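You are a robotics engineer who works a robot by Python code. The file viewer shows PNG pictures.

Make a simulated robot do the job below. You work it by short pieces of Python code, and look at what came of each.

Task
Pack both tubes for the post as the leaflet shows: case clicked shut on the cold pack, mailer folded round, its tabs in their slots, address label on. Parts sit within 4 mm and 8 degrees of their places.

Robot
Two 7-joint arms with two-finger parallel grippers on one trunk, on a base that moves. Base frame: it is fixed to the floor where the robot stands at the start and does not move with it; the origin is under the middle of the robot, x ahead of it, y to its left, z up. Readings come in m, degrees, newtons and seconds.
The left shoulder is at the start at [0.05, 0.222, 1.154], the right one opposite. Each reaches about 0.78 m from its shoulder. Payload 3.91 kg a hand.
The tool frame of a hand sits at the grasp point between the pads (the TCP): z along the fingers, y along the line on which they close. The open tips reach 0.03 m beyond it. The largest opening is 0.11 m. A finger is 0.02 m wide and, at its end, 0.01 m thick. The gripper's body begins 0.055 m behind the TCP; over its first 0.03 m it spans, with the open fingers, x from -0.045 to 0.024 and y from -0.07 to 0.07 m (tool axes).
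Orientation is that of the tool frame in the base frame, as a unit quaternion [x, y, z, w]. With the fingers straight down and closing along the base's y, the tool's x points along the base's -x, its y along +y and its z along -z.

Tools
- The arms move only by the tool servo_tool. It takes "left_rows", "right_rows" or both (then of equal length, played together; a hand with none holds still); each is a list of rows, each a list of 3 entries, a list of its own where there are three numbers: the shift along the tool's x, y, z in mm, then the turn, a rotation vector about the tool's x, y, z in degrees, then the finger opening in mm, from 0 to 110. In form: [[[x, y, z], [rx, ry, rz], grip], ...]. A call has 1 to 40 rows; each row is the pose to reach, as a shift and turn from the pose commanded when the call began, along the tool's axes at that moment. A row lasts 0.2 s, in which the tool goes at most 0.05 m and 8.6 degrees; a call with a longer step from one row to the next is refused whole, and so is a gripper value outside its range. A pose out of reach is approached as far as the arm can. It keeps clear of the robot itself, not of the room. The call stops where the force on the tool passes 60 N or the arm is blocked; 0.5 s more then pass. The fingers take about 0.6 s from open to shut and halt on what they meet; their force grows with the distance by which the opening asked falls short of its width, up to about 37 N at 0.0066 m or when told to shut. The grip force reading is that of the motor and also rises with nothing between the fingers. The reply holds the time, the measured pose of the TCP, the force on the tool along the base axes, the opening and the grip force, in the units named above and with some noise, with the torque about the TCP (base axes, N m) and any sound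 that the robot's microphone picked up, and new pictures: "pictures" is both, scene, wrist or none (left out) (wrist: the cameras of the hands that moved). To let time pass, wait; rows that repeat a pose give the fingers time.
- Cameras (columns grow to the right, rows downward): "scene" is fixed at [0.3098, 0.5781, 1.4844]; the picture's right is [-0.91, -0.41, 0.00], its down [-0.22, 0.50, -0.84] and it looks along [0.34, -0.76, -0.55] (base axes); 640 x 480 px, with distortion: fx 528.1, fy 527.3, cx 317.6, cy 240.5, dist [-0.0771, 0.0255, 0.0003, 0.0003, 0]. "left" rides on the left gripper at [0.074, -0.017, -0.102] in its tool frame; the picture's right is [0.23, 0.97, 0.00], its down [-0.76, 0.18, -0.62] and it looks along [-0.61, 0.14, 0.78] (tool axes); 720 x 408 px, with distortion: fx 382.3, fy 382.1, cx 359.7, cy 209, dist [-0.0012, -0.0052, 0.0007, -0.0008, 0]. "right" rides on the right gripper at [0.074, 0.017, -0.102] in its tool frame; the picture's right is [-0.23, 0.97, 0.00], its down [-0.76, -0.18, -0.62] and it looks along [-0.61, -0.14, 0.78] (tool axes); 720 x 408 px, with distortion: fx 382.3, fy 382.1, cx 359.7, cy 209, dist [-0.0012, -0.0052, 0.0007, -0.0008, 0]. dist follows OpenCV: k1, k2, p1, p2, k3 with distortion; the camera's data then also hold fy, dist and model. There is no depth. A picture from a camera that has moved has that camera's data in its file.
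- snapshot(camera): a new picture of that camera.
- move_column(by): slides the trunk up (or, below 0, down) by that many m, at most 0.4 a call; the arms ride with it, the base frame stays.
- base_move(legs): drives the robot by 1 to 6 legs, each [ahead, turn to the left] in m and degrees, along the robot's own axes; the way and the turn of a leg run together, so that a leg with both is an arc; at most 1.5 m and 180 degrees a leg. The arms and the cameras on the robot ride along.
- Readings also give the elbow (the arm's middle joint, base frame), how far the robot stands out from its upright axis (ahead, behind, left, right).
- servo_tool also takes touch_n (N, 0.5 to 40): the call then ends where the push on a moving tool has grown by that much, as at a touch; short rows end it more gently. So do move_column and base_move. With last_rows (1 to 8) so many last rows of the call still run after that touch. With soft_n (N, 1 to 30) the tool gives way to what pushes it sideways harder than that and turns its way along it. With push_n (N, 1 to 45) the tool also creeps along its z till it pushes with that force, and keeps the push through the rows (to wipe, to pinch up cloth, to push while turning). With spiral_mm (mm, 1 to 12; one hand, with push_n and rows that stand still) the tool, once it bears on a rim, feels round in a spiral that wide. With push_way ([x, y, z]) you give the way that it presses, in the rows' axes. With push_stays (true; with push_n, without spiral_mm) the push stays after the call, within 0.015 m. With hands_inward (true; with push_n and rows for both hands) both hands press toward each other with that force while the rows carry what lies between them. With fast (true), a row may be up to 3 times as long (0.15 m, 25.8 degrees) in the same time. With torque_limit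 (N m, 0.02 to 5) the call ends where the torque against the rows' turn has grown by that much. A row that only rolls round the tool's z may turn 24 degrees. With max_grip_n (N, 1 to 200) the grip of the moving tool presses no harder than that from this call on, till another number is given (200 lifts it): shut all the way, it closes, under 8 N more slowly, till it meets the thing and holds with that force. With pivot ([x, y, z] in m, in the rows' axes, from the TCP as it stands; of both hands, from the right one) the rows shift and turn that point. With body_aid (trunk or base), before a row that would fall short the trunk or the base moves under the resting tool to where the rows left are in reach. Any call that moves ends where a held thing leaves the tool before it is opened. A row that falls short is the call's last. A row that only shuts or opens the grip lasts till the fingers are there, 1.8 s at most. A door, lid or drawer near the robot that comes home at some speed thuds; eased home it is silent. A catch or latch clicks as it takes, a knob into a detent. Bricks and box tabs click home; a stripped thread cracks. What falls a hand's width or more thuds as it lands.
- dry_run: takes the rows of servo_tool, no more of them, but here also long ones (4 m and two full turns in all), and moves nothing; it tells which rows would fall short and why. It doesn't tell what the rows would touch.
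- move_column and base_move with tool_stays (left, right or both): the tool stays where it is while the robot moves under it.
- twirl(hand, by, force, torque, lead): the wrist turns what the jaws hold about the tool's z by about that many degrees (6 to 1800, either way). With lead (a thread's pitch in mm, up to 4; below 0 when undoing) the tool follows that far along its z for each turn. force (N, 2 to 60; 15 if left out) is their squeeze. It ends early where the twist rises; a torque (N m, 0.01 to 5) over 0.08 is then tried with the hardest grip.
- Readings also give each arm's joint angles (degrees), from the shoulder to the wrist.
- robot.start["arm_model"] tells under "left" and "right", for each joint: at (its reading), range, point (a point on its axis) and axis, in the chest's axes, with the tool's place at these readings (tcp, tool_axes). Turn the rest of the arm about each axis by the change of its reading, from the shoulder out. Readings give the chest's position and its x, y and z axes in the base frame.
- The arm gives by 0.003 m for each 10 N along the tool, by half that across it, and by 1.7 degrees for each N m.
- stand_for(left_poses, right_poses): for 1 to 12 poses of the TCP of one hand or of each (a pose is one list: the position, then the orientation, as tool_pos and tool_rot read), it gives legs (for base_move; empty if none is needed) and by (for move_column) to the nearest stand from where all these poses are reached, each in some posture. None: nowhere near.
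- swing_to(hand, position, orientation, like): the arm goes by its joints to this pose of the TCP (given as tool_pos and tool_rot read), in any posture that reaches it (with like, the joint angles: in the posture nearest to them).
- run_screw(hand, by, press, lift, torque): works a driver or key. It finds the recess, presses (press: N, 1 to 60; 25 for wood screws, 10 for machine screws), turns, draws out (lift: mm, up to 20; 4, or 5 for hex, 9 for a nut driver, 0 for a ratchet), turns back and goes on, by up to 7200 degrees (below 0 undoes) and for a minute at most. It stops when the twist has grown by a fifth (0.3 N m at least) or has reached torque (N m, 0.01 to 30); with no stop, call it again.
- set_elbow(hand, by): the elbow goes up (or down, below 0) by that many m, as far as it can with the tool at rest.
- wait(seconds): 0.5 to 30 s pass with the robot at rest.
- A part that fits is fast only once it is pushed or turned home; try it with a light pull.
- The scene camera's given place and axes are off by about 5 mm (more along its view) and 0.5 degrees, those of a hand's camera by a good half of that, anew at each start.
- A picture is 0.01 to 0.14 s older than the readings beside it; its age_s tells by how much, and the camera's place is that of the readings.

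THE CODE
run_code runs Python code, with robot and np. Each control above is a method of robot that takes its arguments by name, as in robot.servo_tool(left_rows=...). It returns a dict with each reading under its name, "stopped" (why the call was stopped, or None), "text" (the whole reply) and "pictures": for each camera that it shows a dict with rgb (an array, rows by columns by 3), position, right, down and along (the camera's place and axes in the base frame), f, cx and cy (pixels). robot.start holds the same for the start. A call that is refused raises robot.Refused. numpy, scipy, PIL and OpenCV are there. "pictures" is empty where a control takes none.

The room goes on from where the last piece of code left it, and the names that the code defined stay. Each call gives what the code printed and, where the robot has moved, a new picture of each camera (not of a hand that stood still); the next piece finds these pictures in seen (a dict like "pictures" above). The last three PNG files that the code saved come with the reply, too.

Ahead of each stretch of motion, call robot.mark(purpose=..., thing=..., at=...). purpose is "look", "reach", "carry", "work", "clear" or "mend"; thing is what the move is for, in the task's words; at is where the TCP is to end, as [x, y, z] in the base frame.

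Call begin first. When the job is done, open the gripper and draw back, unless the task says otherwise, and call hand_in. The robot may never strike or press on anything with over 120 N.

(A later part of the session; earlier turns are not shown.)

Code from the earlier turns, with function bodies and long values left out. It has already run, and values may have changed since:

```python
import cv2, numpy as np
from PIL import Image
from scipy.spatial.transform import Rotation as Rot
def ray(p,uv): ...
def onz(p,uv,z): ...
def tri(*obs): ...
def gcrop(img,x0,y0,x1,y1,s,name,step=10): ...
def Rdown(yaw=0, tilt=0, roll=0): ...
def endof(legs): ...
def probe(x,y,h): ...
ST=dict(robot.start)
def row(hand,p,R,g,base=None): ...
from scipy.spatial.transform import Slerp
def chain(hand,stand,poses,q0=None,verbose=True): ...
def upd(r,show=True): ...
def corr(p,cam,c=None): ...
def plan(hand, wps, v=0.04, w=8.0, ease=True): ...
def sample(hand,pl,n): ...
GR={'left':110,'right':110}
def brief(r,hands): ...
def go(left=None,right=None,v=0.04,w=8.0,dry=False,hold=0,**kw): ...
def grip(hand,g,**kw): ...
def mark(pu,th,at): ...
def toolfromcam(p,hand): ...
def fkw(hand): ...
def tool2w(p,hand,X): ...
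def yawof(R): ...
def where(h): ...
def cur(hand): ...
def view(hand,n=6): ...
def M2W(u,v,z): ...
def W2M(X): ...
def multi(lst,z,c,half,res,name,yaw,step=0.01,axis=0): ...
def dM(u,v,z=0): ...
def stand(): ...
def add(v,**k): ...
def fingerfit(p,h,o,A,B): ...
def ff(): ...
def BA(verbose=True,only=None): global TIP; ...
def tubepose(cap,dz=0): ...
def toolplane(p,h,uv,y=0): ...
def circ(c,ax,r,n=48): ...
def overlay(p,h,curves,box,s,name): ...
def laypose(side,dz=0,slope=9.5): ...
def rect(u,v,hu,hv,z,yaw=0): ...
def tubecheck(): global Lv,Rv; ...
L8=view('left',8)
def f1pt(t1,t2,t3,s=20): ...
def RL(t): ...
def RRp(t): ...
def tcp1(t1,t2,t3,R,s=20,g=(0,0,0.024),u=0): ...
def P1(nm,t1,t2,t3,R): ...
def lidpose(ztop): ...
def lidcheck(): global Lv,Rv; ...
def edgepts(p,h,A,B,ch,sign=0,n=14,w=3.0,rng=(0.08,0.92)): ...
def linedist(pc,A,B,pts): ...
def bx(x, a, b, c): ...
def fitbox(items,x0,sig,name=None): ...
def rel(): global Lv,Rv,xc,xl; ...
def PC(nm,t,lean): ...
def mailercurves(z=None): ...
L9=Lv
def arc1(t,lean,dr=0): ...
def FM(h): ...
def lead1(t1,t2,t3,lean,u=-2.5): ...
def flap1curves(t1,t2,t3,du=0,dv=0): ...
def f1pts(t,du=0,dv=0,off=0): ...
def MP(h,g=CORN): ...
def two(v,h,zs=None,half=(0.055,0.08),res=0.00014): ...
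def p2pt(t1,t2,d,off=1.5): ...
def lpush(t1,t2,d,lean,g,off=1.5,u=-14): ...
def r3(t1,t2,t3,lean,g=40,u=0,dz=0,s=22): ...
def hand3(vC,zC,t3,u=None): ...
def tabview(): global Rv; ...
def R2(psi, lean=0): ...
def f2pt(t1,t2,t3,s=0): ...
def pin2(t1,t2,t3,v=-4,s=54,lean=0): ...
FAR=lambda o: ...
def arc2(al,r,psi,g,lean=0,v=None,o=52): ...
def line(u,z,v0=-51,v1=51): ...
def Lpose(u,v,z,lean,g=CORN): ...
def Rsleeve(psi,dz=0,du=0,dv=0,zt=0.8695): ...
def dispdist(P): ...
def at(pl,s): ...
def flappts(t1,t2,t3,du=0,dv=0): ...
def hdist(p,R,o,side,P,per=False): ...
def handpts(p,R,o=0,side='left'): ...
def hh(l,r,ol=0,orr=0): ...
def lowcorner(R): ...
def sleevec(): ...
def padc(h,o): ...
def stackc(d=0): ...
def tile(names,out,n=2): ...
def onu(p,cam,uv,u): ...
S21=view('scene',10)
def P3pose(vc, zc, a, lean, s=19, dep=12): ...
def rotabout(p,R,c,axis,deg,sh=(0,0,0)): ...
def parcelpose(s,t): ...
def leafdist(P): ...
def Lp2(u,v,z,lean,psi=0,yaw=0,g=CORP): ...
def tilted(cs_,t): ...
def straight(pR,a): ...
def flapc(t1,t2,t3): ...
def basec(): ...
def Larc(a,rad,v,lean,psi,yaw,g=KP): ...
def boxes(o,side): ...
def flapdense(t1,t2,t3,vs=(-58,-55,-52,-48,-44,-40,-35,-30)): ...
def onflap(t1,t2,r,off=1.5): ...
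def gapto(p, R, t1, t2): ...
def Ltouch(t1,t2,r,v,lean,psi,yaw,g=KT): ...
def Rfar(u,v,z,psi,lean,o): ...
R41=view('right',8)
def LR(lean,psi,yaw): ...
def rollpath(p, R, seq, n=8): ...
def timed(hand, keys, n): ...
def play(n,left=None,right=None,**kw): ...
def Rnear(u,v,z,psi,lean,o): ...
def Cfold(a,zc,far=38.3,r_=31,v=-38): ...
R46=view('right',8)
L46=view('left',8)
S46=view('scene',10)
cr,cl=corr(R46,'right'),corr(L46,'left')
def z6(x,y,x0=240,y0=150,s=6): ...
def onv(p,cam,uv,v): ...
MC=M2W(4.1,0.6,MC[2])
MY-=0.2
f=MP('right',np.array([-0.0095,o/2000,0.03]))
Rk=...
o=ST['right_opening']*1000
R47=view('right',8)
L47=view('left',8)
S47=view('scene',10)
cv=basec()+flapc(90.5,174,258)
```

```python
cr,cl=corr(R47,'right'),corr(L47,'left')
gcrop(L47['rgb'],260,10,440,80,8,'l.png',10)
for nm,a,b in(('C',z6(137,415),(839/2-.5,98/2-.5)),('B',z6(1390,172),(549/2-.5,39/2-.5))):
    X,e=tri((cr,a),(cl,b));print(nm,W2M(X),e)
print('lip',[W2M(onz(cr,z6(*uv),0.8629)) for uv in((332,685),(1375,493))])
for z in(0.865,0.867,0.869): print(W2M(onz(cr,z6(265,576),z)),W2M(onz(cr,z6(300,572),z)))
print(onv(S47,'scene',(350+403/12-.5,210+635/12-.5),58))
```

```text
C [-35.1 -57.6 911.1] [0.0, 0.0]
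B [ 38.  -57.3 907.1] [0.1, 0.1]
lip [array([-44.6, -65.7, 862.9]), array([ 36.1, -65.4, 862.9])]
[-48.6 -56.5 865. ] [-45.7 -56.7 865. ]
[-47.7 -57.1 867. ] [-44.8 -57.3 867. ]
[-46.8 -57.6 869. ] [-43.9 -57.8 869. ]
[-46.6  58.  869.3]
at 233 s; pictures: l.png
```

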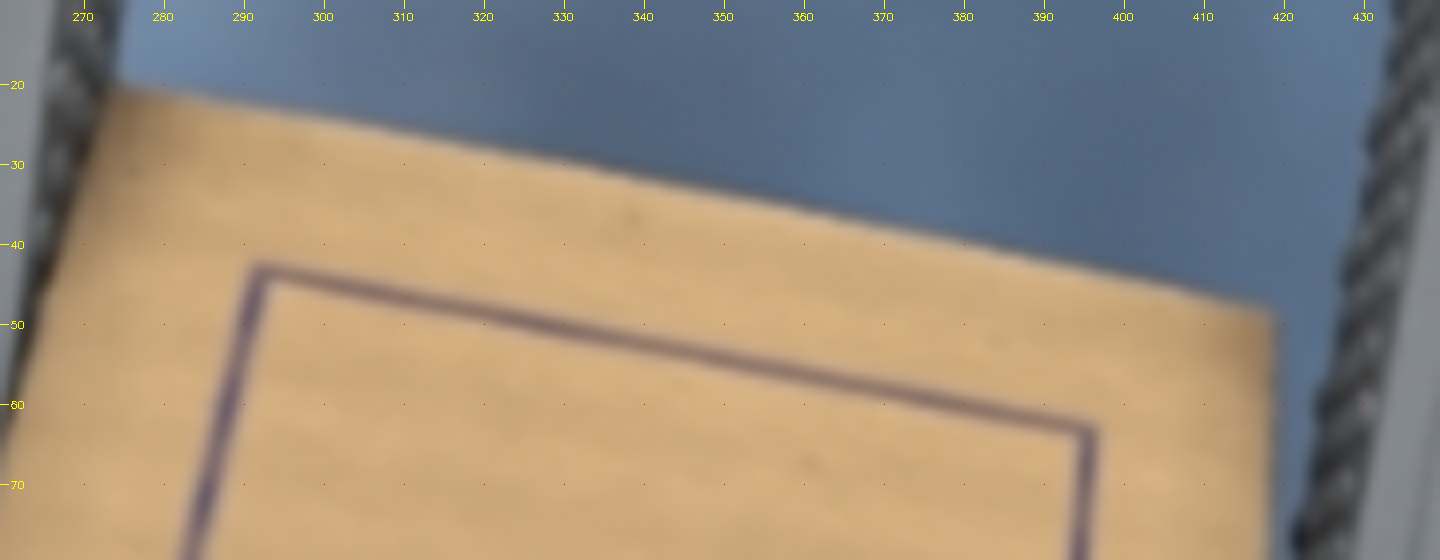

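```python
MC=M2W(-1.4,0.4,MC[2])
p,R=cur('right')
r=play(4,right=[(1,p+dM(1.0,0,0),R,70),(2,p+dM(2.0,0,0),R,70)],max_grip_n=13)
o=ST['right_opening']*1000
print(FM('left'),FM('right'),MP('right',np.array([-0.0095,-o/2000,0.03])),MP('right',np.array([-0.0095,o/2000,0.03])))
R48=view('right',8);L48=view('left',8);S48=view('scene',10)
gcrop(L48['rgb'],260,10,440,80,8,'l.png',10);overlay(R48,'right',[],(240,150,520,280),6,'r.png');overlay(S48,'scene',[],(350,210,420,280),12,'s.png')
```

```text
t 234.3 stopped: None
  right pos [0.603, -0.3677, 0.9114] rot [0.592, 0.657, 0.284, -0.371] F [0.3, 0.6, -0.4] T [0.04, -0.02, 0.06] open 0.0749 gf 11.1 q [58.8, 66.9, -77.5, 103.8, -48.3, 57.7, -79.1]
  > left_mean force: [-0.06, 0.22, 0.11]
  > right_mean force: [-0.21, -0.11, -0.21]
  > right joints allow a turn about the tool's z of: [280.0, -100.0]
[-0.03  0.23  0.11] [-0.22 -0.08 -0.21] [-36.  -39.8 889.1] [ 38.7 -39.7 884.2]
at 234 s; pictures: scene, right, l.png, r.png, s.png
```

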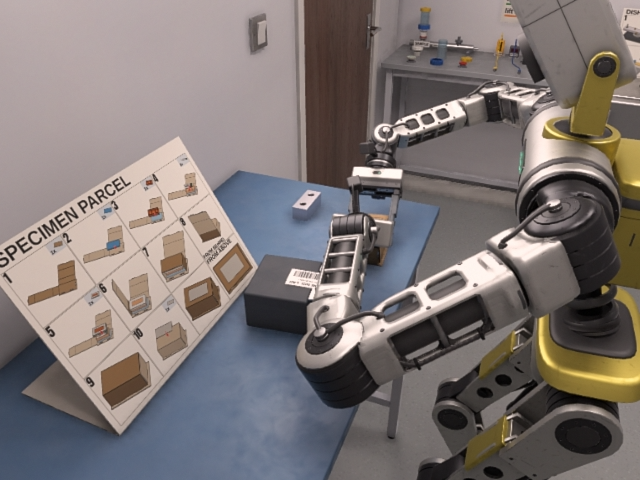

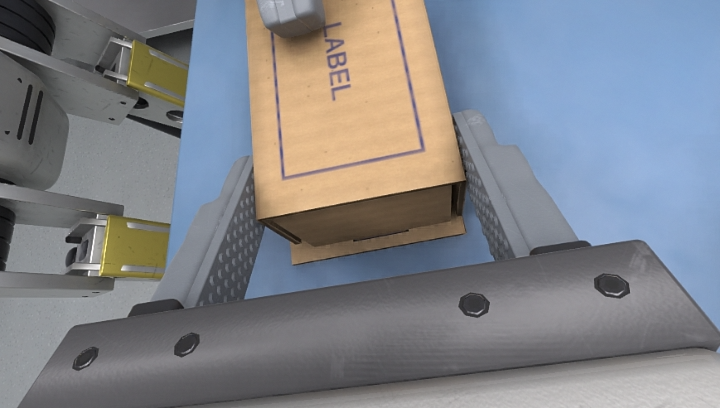

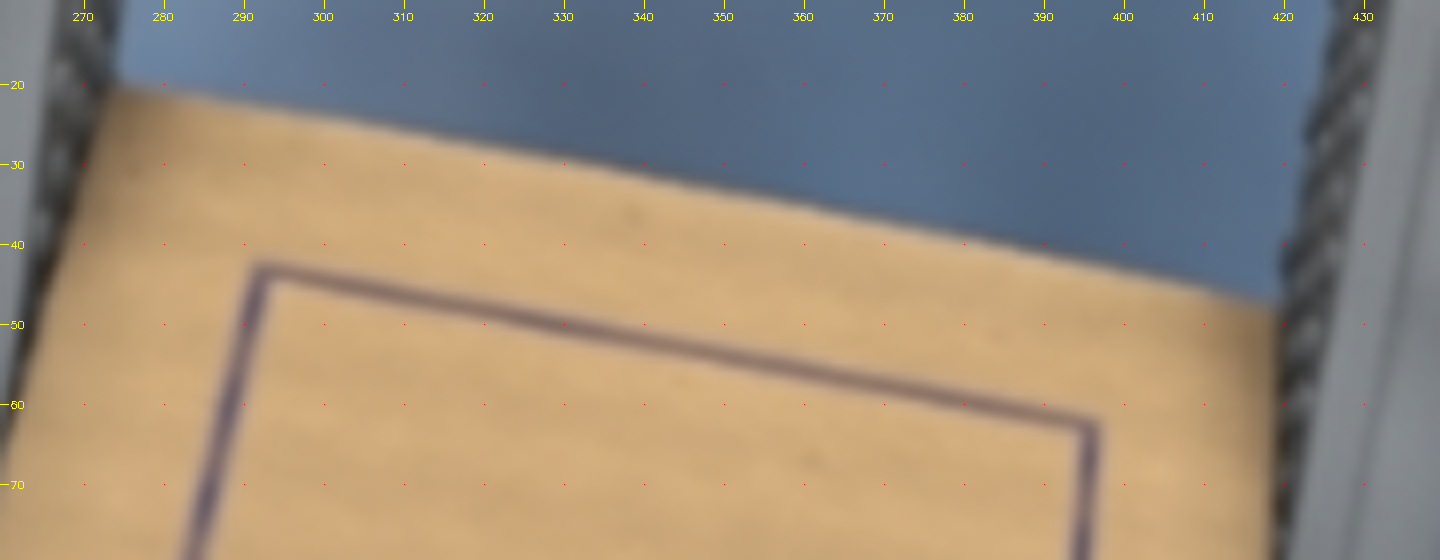

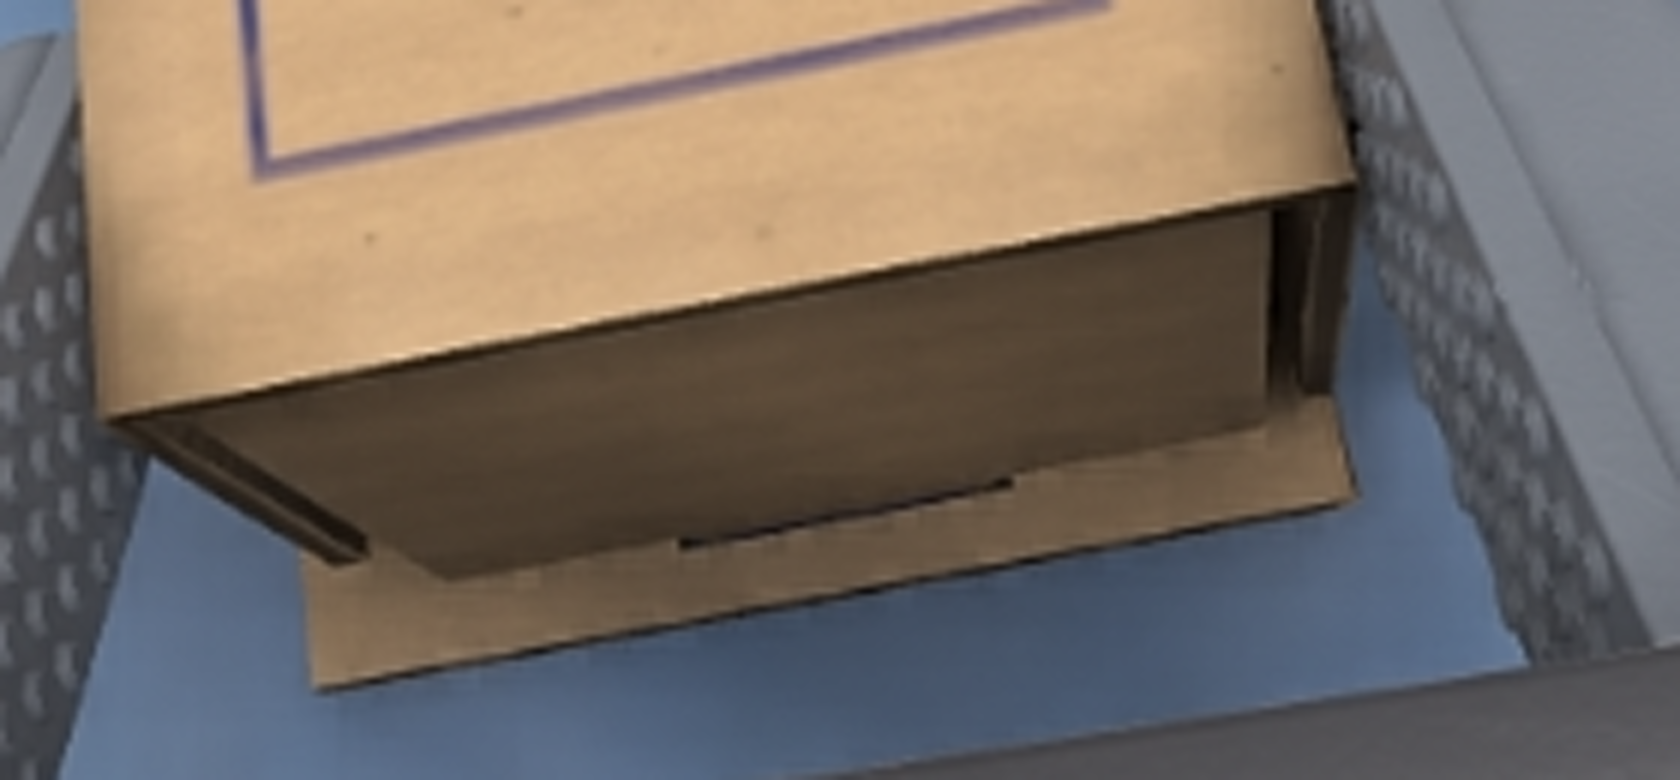

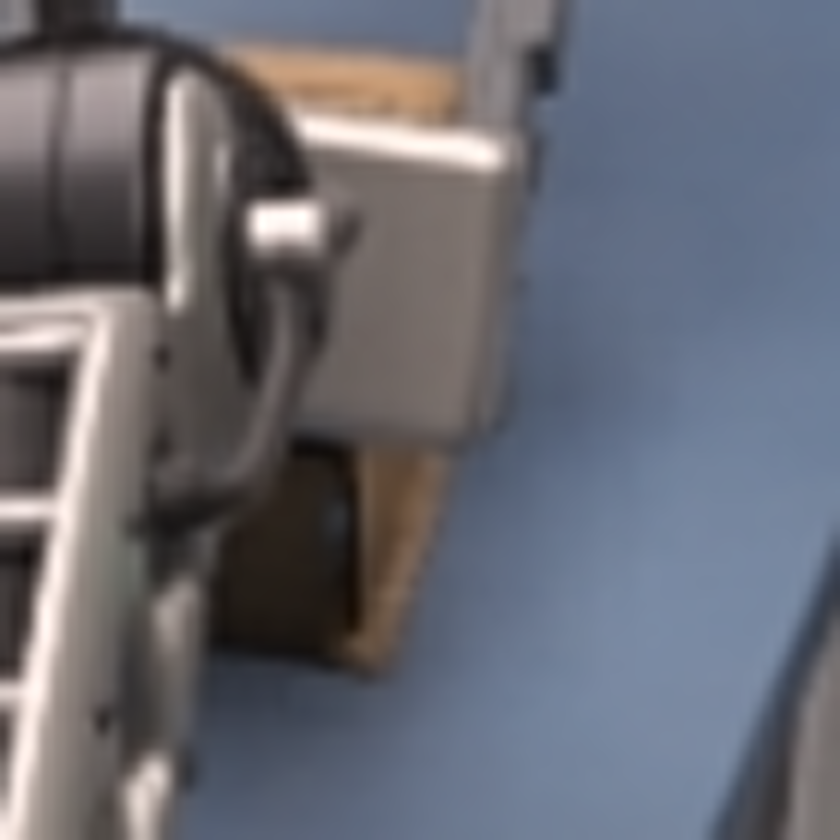

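```python
cr,cl=corr(R48,'right'),corr(L48,'left')
X,e=tri((cr,z6(103,420)),(cl,(419.3,48)));print('C',W2M(X),e)
print('lip',[W2M(onz(cr,z6(*uv),0.8629)) for uv in((313,687),(301,556),(1357,495))])
for z in(0.8675,0.869): print('P3',W2M(onz(cr,z6(333,565),z)),W2M(onz(cr,z6(368,558),z)))
print('sleeve',W2M(onz(cr,z6(447,580),0.8629)))
c41=corr(R41,'right');print('slots',[W2M(onz(c41,(x/2-.5,y/2-.5),0.8629)) for x,y in((832,437),(855,436),(873,433),(849,528),(873,527),(896,523),(802,272),(818,271),(834,269))])
gcrop(R41['rgb'],385,105,475,280,6,'a.png',10)
```

```text
C [-34.  -58.3 911.4] [0.2, 0.2]
lip [array([-43. , -66.4, 862.9]), array([-43.3, -55.7, 862.9]), array([ 38.2, -66. , 862.9])]
P3 [-38.7 -58.1 867.5] [-35.7 -58.1 867.5]
P3 [-38.  -58.5 869. ] [-35.1 -58.5 869. ]
sleeve [-31.1 -59.8 862.9]
slots [array([-49. , -17.4, 862.9]), array([-43.3, -18.2, 862.9]), array([-38.8, -18.1, 862.9]), array([-49. , -43.2, 862.9]), array([-43.6, -43.9, 862.9]), array([-38.3, -43.7, 862.9]), array([-48.7,  43.1, 862.9]), array([-44. ,  42.3, 862.9]), array([-39.3,  41.9, 862.9])]
at 234 s; pictures: a.png
```

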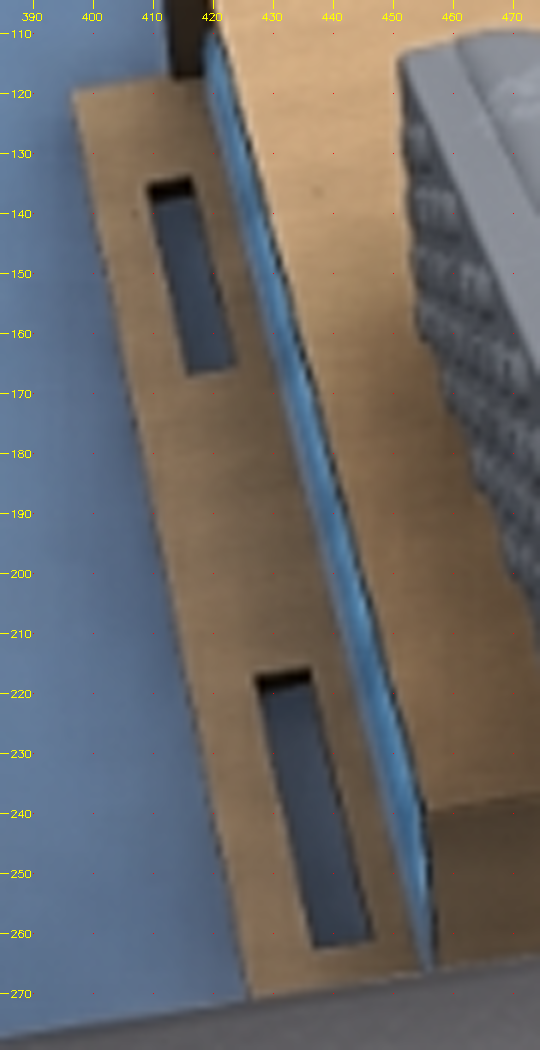

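```python
p,R=cur('right');Bc=M2W(39,0,0.9065)
Rk=[(t,*rotabout(p,R,Bc,-dM(0,1000),a,(0,0,-dz/1000)),70) for t,a,dz in((3,2.2,-0.3),(5,3.8,0.5),(6,4.2,2.0))]
mark('work','flap 2 tabs',Rk[-1][1])
r=play(8,right=Rk)
o=ST['right_opening']*1000
print(FM('left'),FM('right'),MP('right',np.array([-0.0095,-o/2000,0.03])),MP('right',np.array([-0.0095,o/2000,0.03])))
R49=view('right',8);L49=view('left',8);S49=view('scene',10)
gcrop(L49['rgb'],260,10,440,80,8,'l.png',10);overlay(R49,'right',[],(240,150,520,280),6,'r.png');overlay(S49,'scene',[],(350,210,420,280),12,'s.png')
```

```text
t 236.0 stopped: None
  right pos [0.6032, -0.3678, 0.9099] rot [0.58, 0.667, 0.307, -0.353] F [-1.2, -1.3, 3.6] T [0.0, 0.08, 0.06] open 0.0746 gf 11.3 q [57.5, 67.9, -77.0, 105.2, -49.0, 55.0, -82.2]
  > left_mean force: [-0.3, -0.12, -0.22]
  > right_mean force: [-1.14, -0.61, 3.89]
  > right joints allow a turn about the tool's z of: [280.0, -90.0]
  > heard: click, click
[-0.31 -0.08 -0.22] [-1.21 -0.45  3.89] [-34.2 -39.2 884.3] [ 40.4 -38.9 884.3]
at 236 s; pictures: scene, right, l.png, r.png, s.png
```

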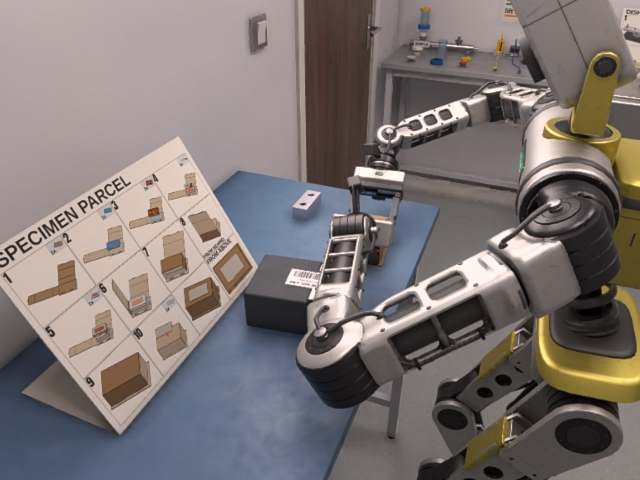

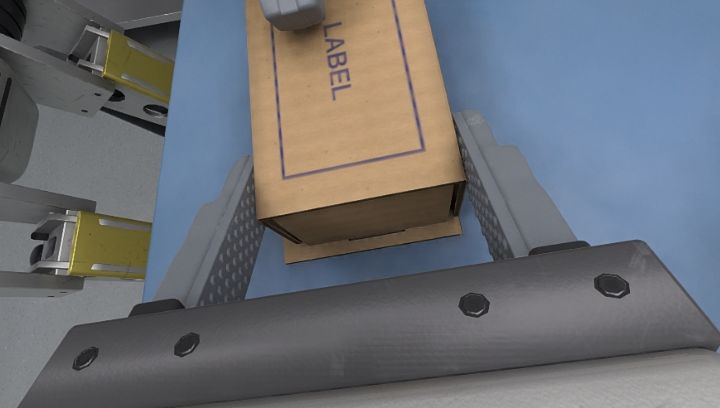

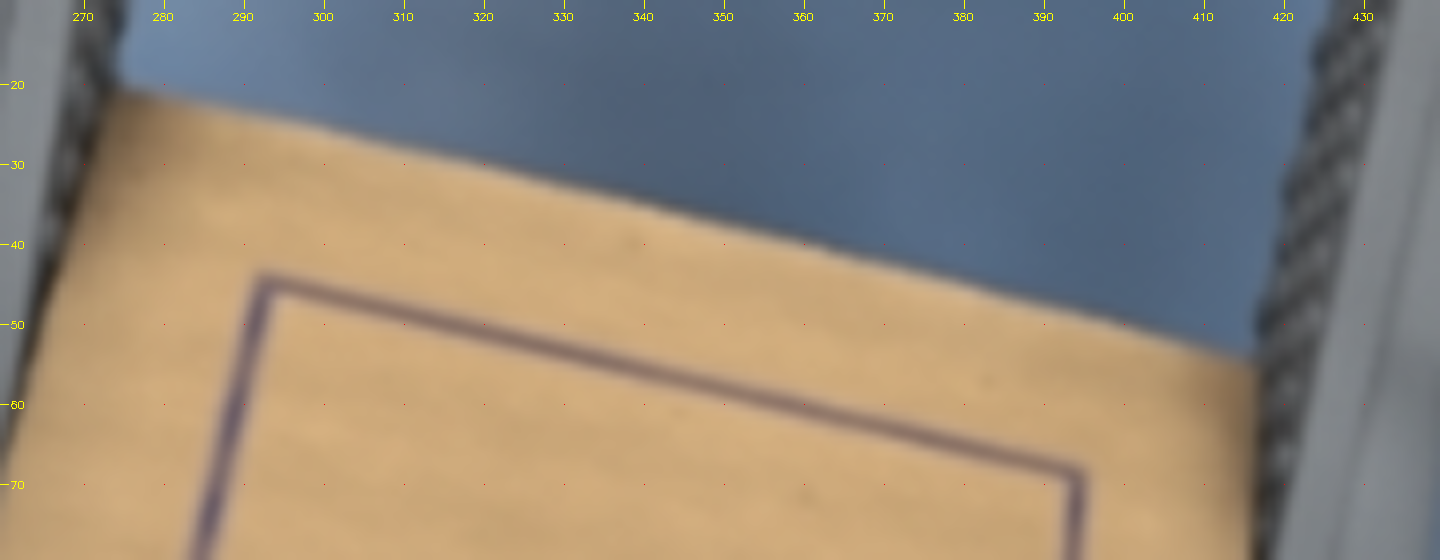

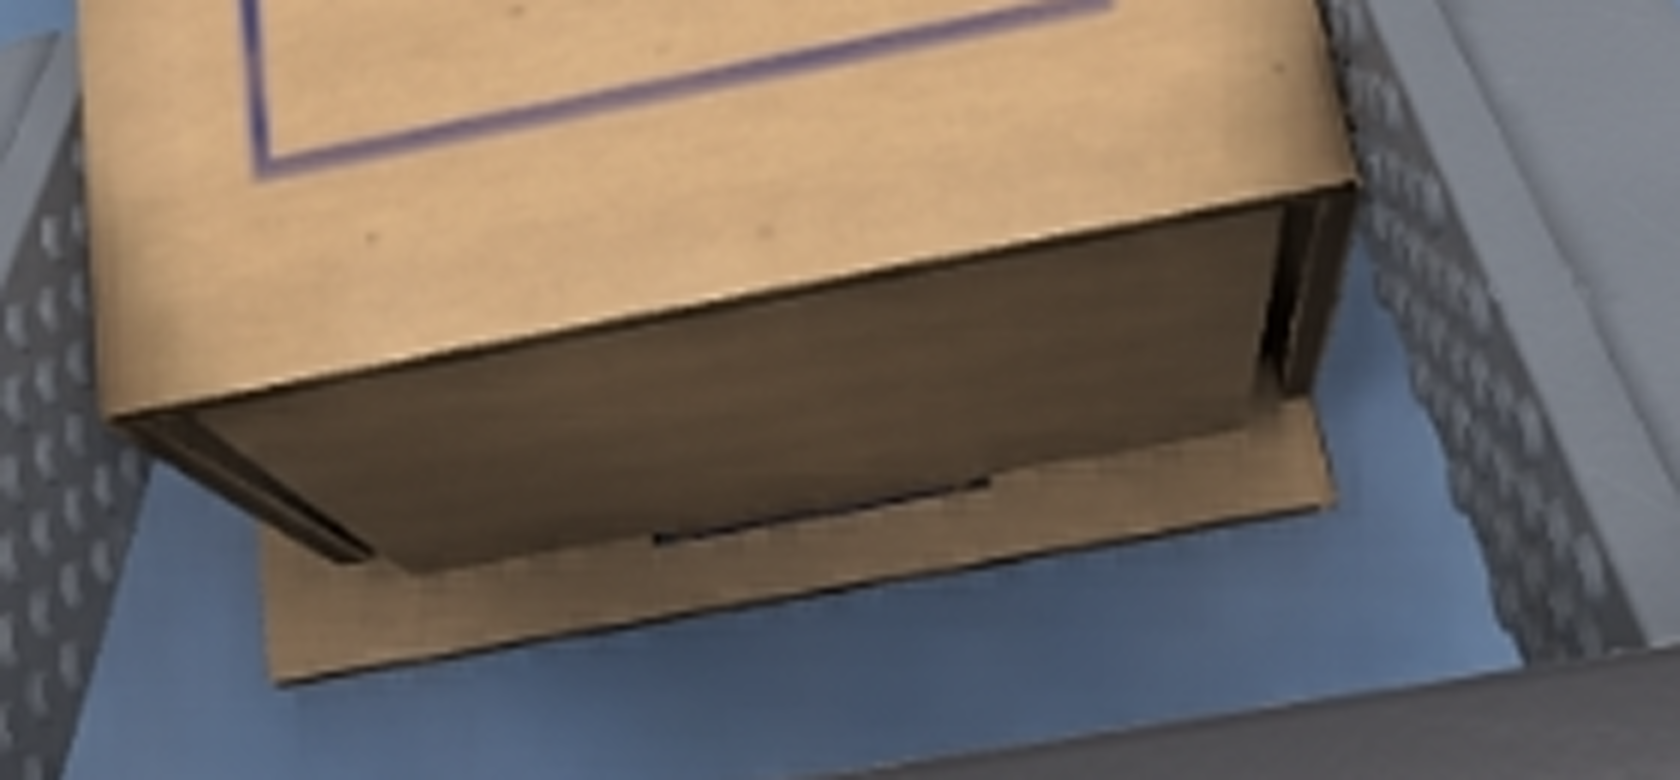

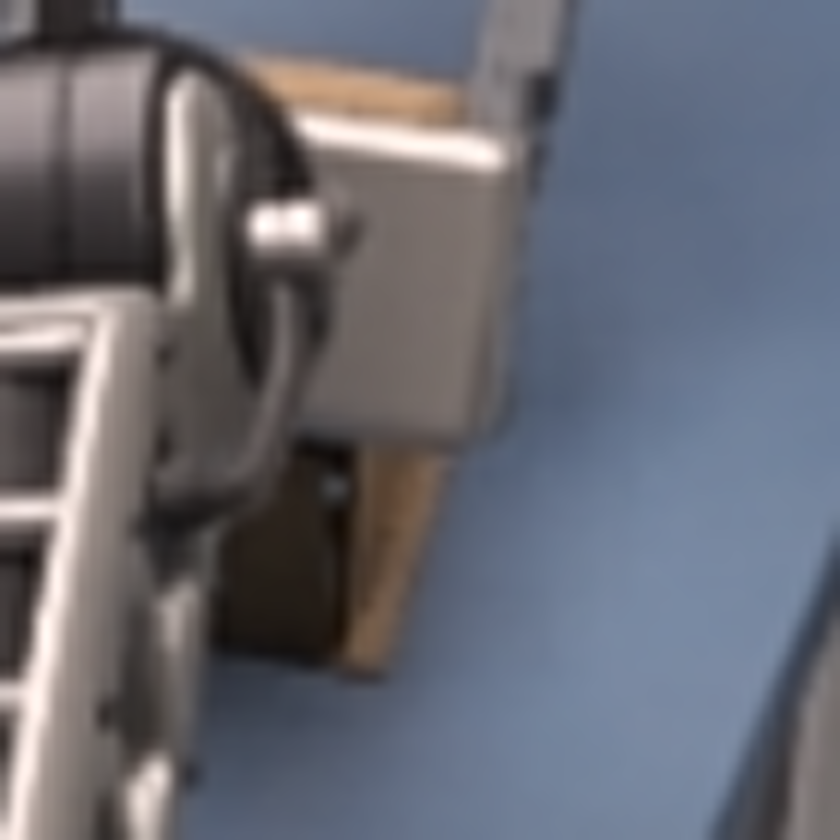

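```python
p,R=cur('left')
mark('work','flap 2 tabs',p+[0,0,-0.006])
r=go(left=[(p+[0,0,-0.014],R,0)],v=0.003,touch_n=12)
print(MP('left'))
mark('clear','mailer',cur('right')[0])
grip('right',86,max_grip_n=200)
R50=view('right',8)
overlay(R50,'right',[],(240,150,520,280),5,'r.png');overlay(S21,'scene',[],(230,240,360,345),9,'s.png')
Image.fromarray(np.concatenate([cv2.resize(x['rgb'],None,fx=1.6,fy=1.6,interpolation=cv2.INTER_CUBIC) for x in(L8,L9)],0)).save('l.png')
```

```text
t 237.7 stopped: stopped in row 6 (left hand): the force on the tool changed by as much as was asked; the commanded pose now lies on the row's line, as far along as the tool got
  left pos [0.5788, -0.2738, 0.9307] rot [0.642, -0.56, 0.394, 0.344] F [0.3, -0.4, 3.0] T [-0.04, -0.05, 0.02] open 0.0 gf 29.0 q [58.9, 32.2, -82.6, 112.7, -104.4, 28.8, -15.1]
  > left joints allow a turn about the tool's z of: [230.0, -210.0]
  > stopped in row 6 (left hand): the force on the tool changed by as much as was asked; the commanded pose now lies on the row's line, as far along as the tool got
[ -8.6  15.  908.9]
t 238.4 stopped: None
  right pos [0.6037, -0.3674, 0.9098] rot [0.579, 0.669, 0.307, -0.351] F [0.4, -0.9, 0.2] T [-0.02, -0.01, 0.0] open 0.0855 gf 0.2 q [57.5, 67.9, -77.0, 105.4, -49.3, 54.7, -82.2]
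  > left_mean force: [0.02, -0.48, 2.55]
  > right_mean force: [0.0, 0.03, -0.1]
  > right joints allow a turn about the tool's z of: [280.0, -90.0]
at 238 s; pictures: scene, right, left, r.png, s.png, l.png
```

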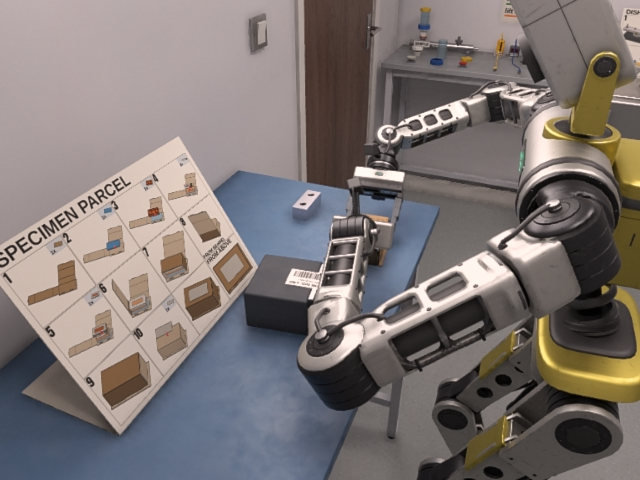

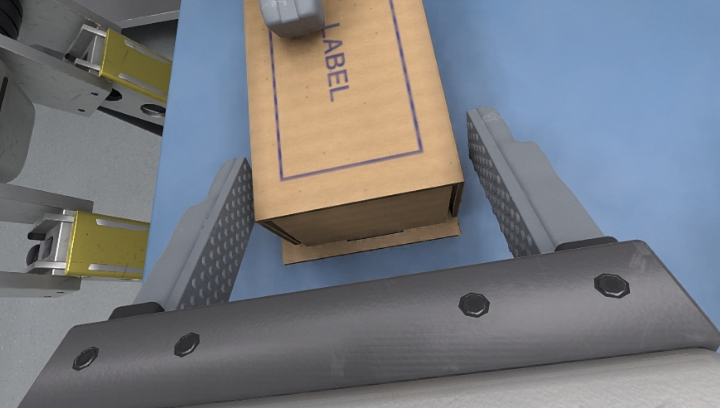

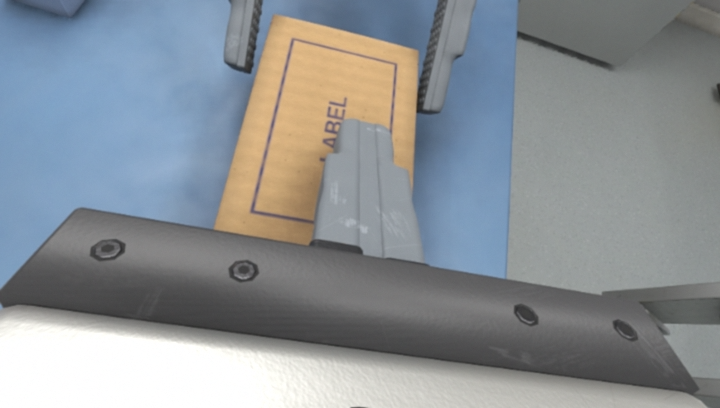

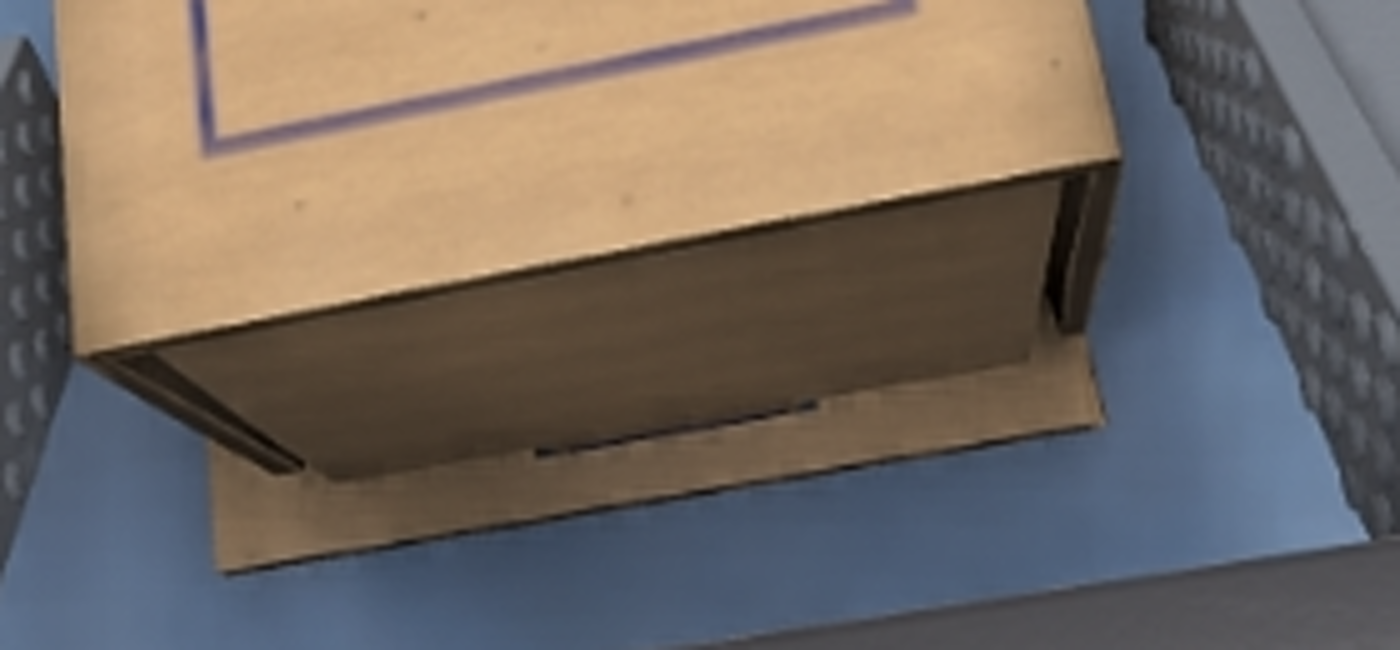

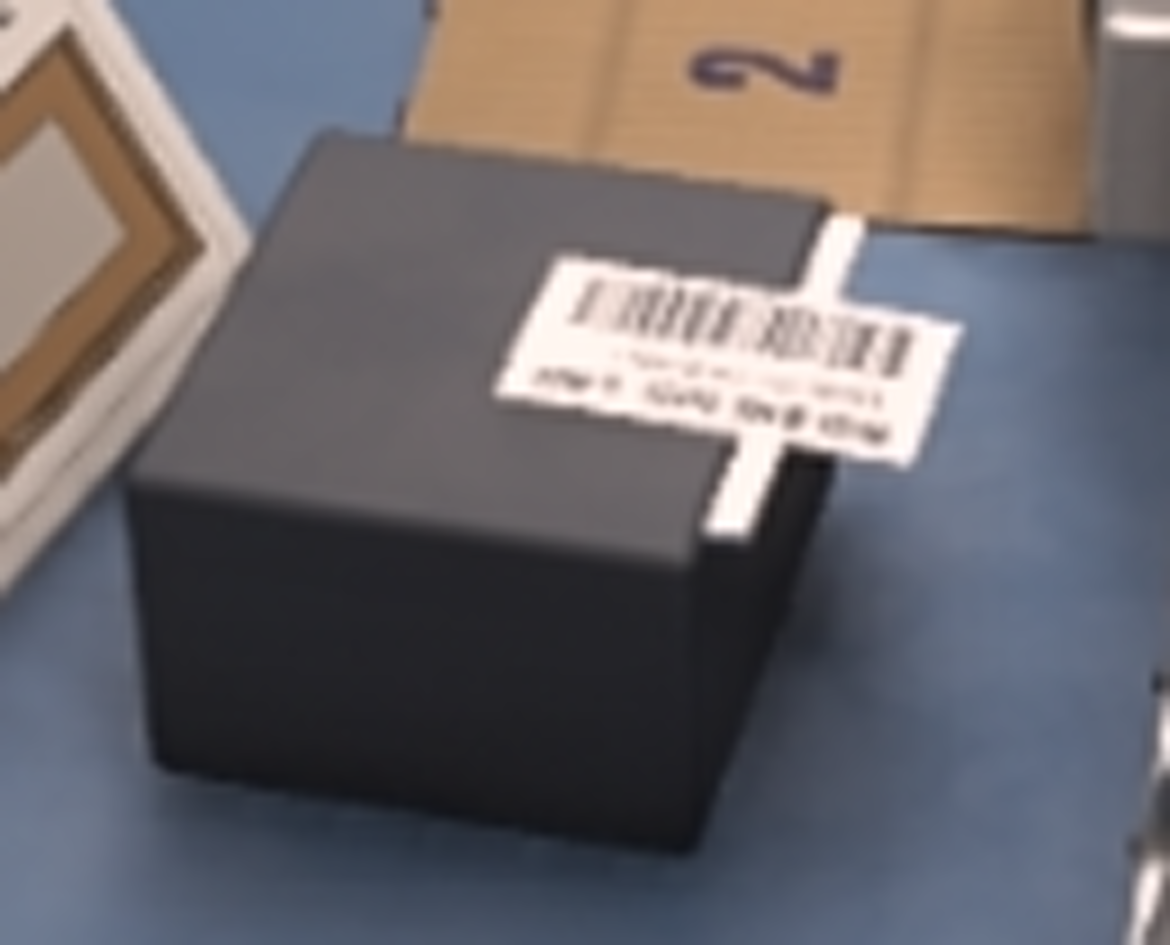

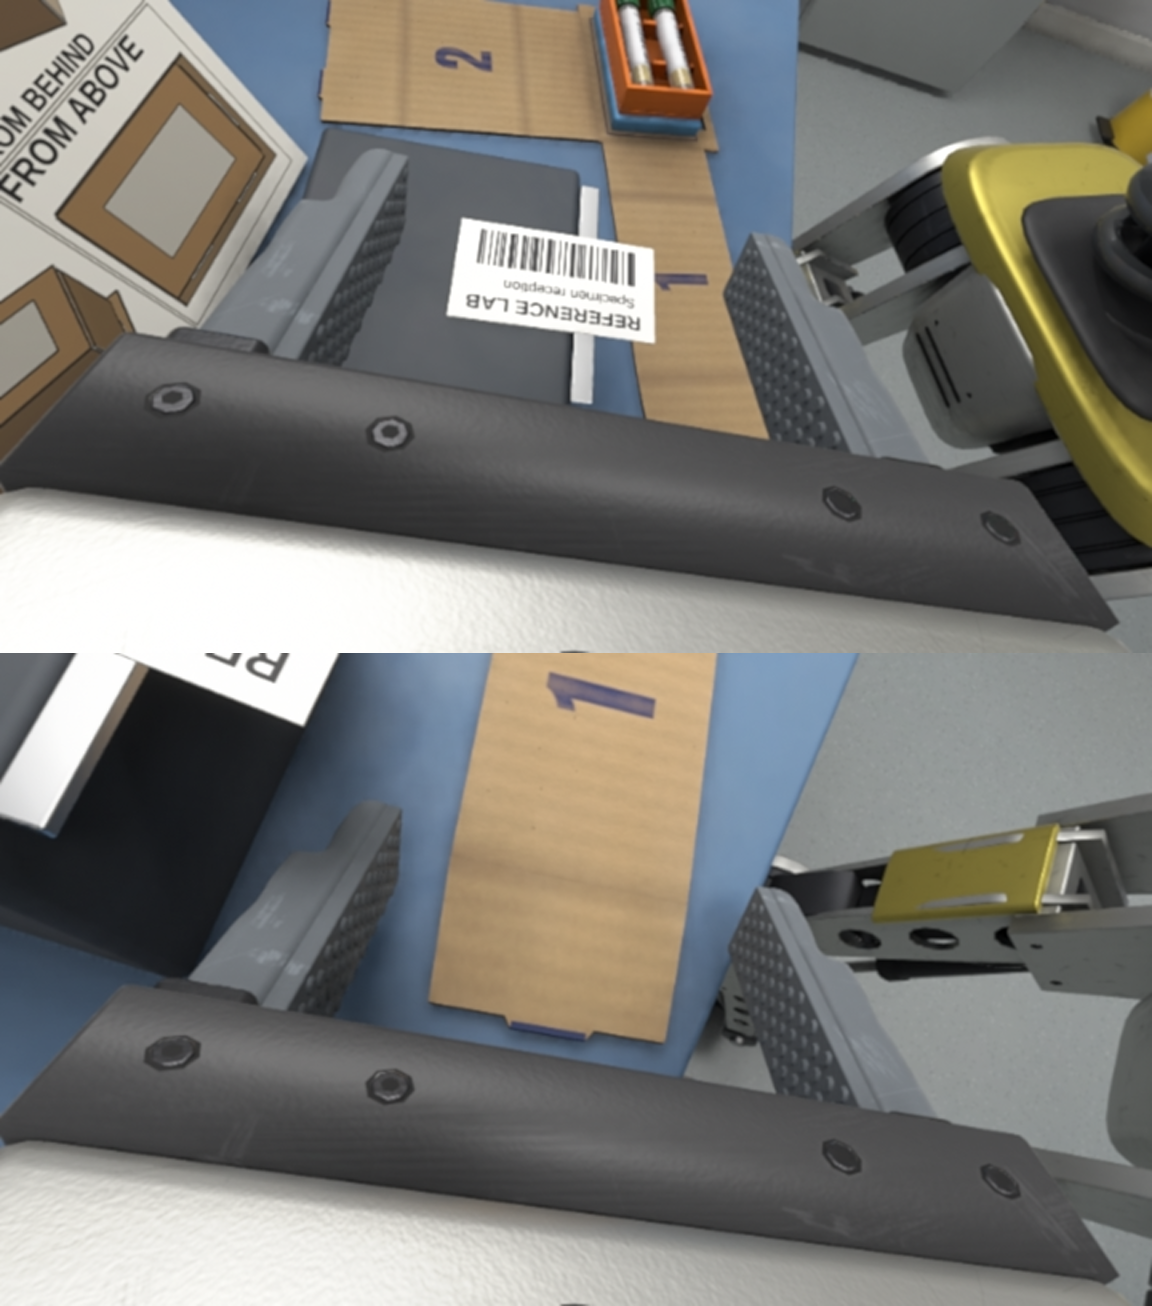

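```python
LN0=np.array([0.57445,-0.0795,0.935]);LY=10.5
def LP(s,t,z): a=np.radians(LY);return np.array([LN0[0]+(s*np.cos(a)-t*np.sin(a))/1000,LN0[1]+(s*np.sin(a)+t*np.cos(a))/1000,z])
Rl=Rdown(LY+180)
p,R=cur('left')
pa=LP(6.5,0,0.952+0.030)
Lw=[(p+[0,0,0.02],R,0),(p+dM(0,45,65),Slerp([0,1],Rot.concatenate([R,Rl]))(0.25),25),(pa+[0,-0.02,0.018],Slerp([0,1],Rot.concatenate([R,Rl]))(0.9),62),(pa,Rl,62)]
pl=plan('left',Lw);print([float(dispdist(handpts(*at(pl,s),62*min(1,s*1.2)))) for s in np.linspace(0,1,12)])
chain('left',stand(),[(str(i),*l[:2]) for i,l in enumerate(Lw)]+[('place',M2W(2,34,0.938),RL(0))])
mark('reach','address label',LP(6.5,0,0.961))
r=go(left=Lw,v=0.03)
R51=view('right',8);L51=view('left',8);S51=view('scene',8)
lab=[np.array([LP(s,t,0.935) for s,t in((0,-22.5),(81,-22.5),(81,22.5),(0,22.5),(0,-22.5))])]
overlay(R51,'right',[],(240,150,520,280),5,'r.png');overlay(L51,'left',lab,(0,0,720,408),2,'l.png');overlay(S51,'scene',[],(320,200,420,280),9,'s.png')
```

```text
[15.5, 35.3, 39.4, 54.8, 54.9, 61.7, 44.9, 31.5, 24.0, 25.9, 28.2, 15.0]
   left 0 [  59.   32.  -79.  115. -105.   34.  -12.] err 0.000 max 0.000 [0.46 0.17 1.02]
   left 1 [  66.   35.  -72.  127. -117.   57.   31.] err 0.000 max 0.000 [0.47 0.18 1.05]
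   left 2 [ 97.  38. -90. 119. -88.  85.  80.] err 0.000 max 0.000 [0.48 0.19 1.18]
   left 3 [ 103.   37. -101.  115.  -82.   83.   84.] err 0.000 max 0.000 [0.48 0.19 1.2 ]
   left place [  95.   -1. -100.   88.  -85.   80.    2.] err 0.000 max 0.000 [0.54 0.   1.18]
t 242.0 stopped: None
  left pos [0.5819, -0.079, 0.9822] rot [0.996, 0.091, 0.0, 0.0] F [0.1, -0.1, 0.0] T [0.02, 0.02, -0.02] open 0.0623 gf 0.1 q [80.6, 36.4, -75.8, 115.4, -93.3, 100.9, 84.7]
  > left joints allow a turn about the tool's z of: [250.0, -90.0]
at 242 s; pictures: scene, left, r.png, l.png, s.png
```

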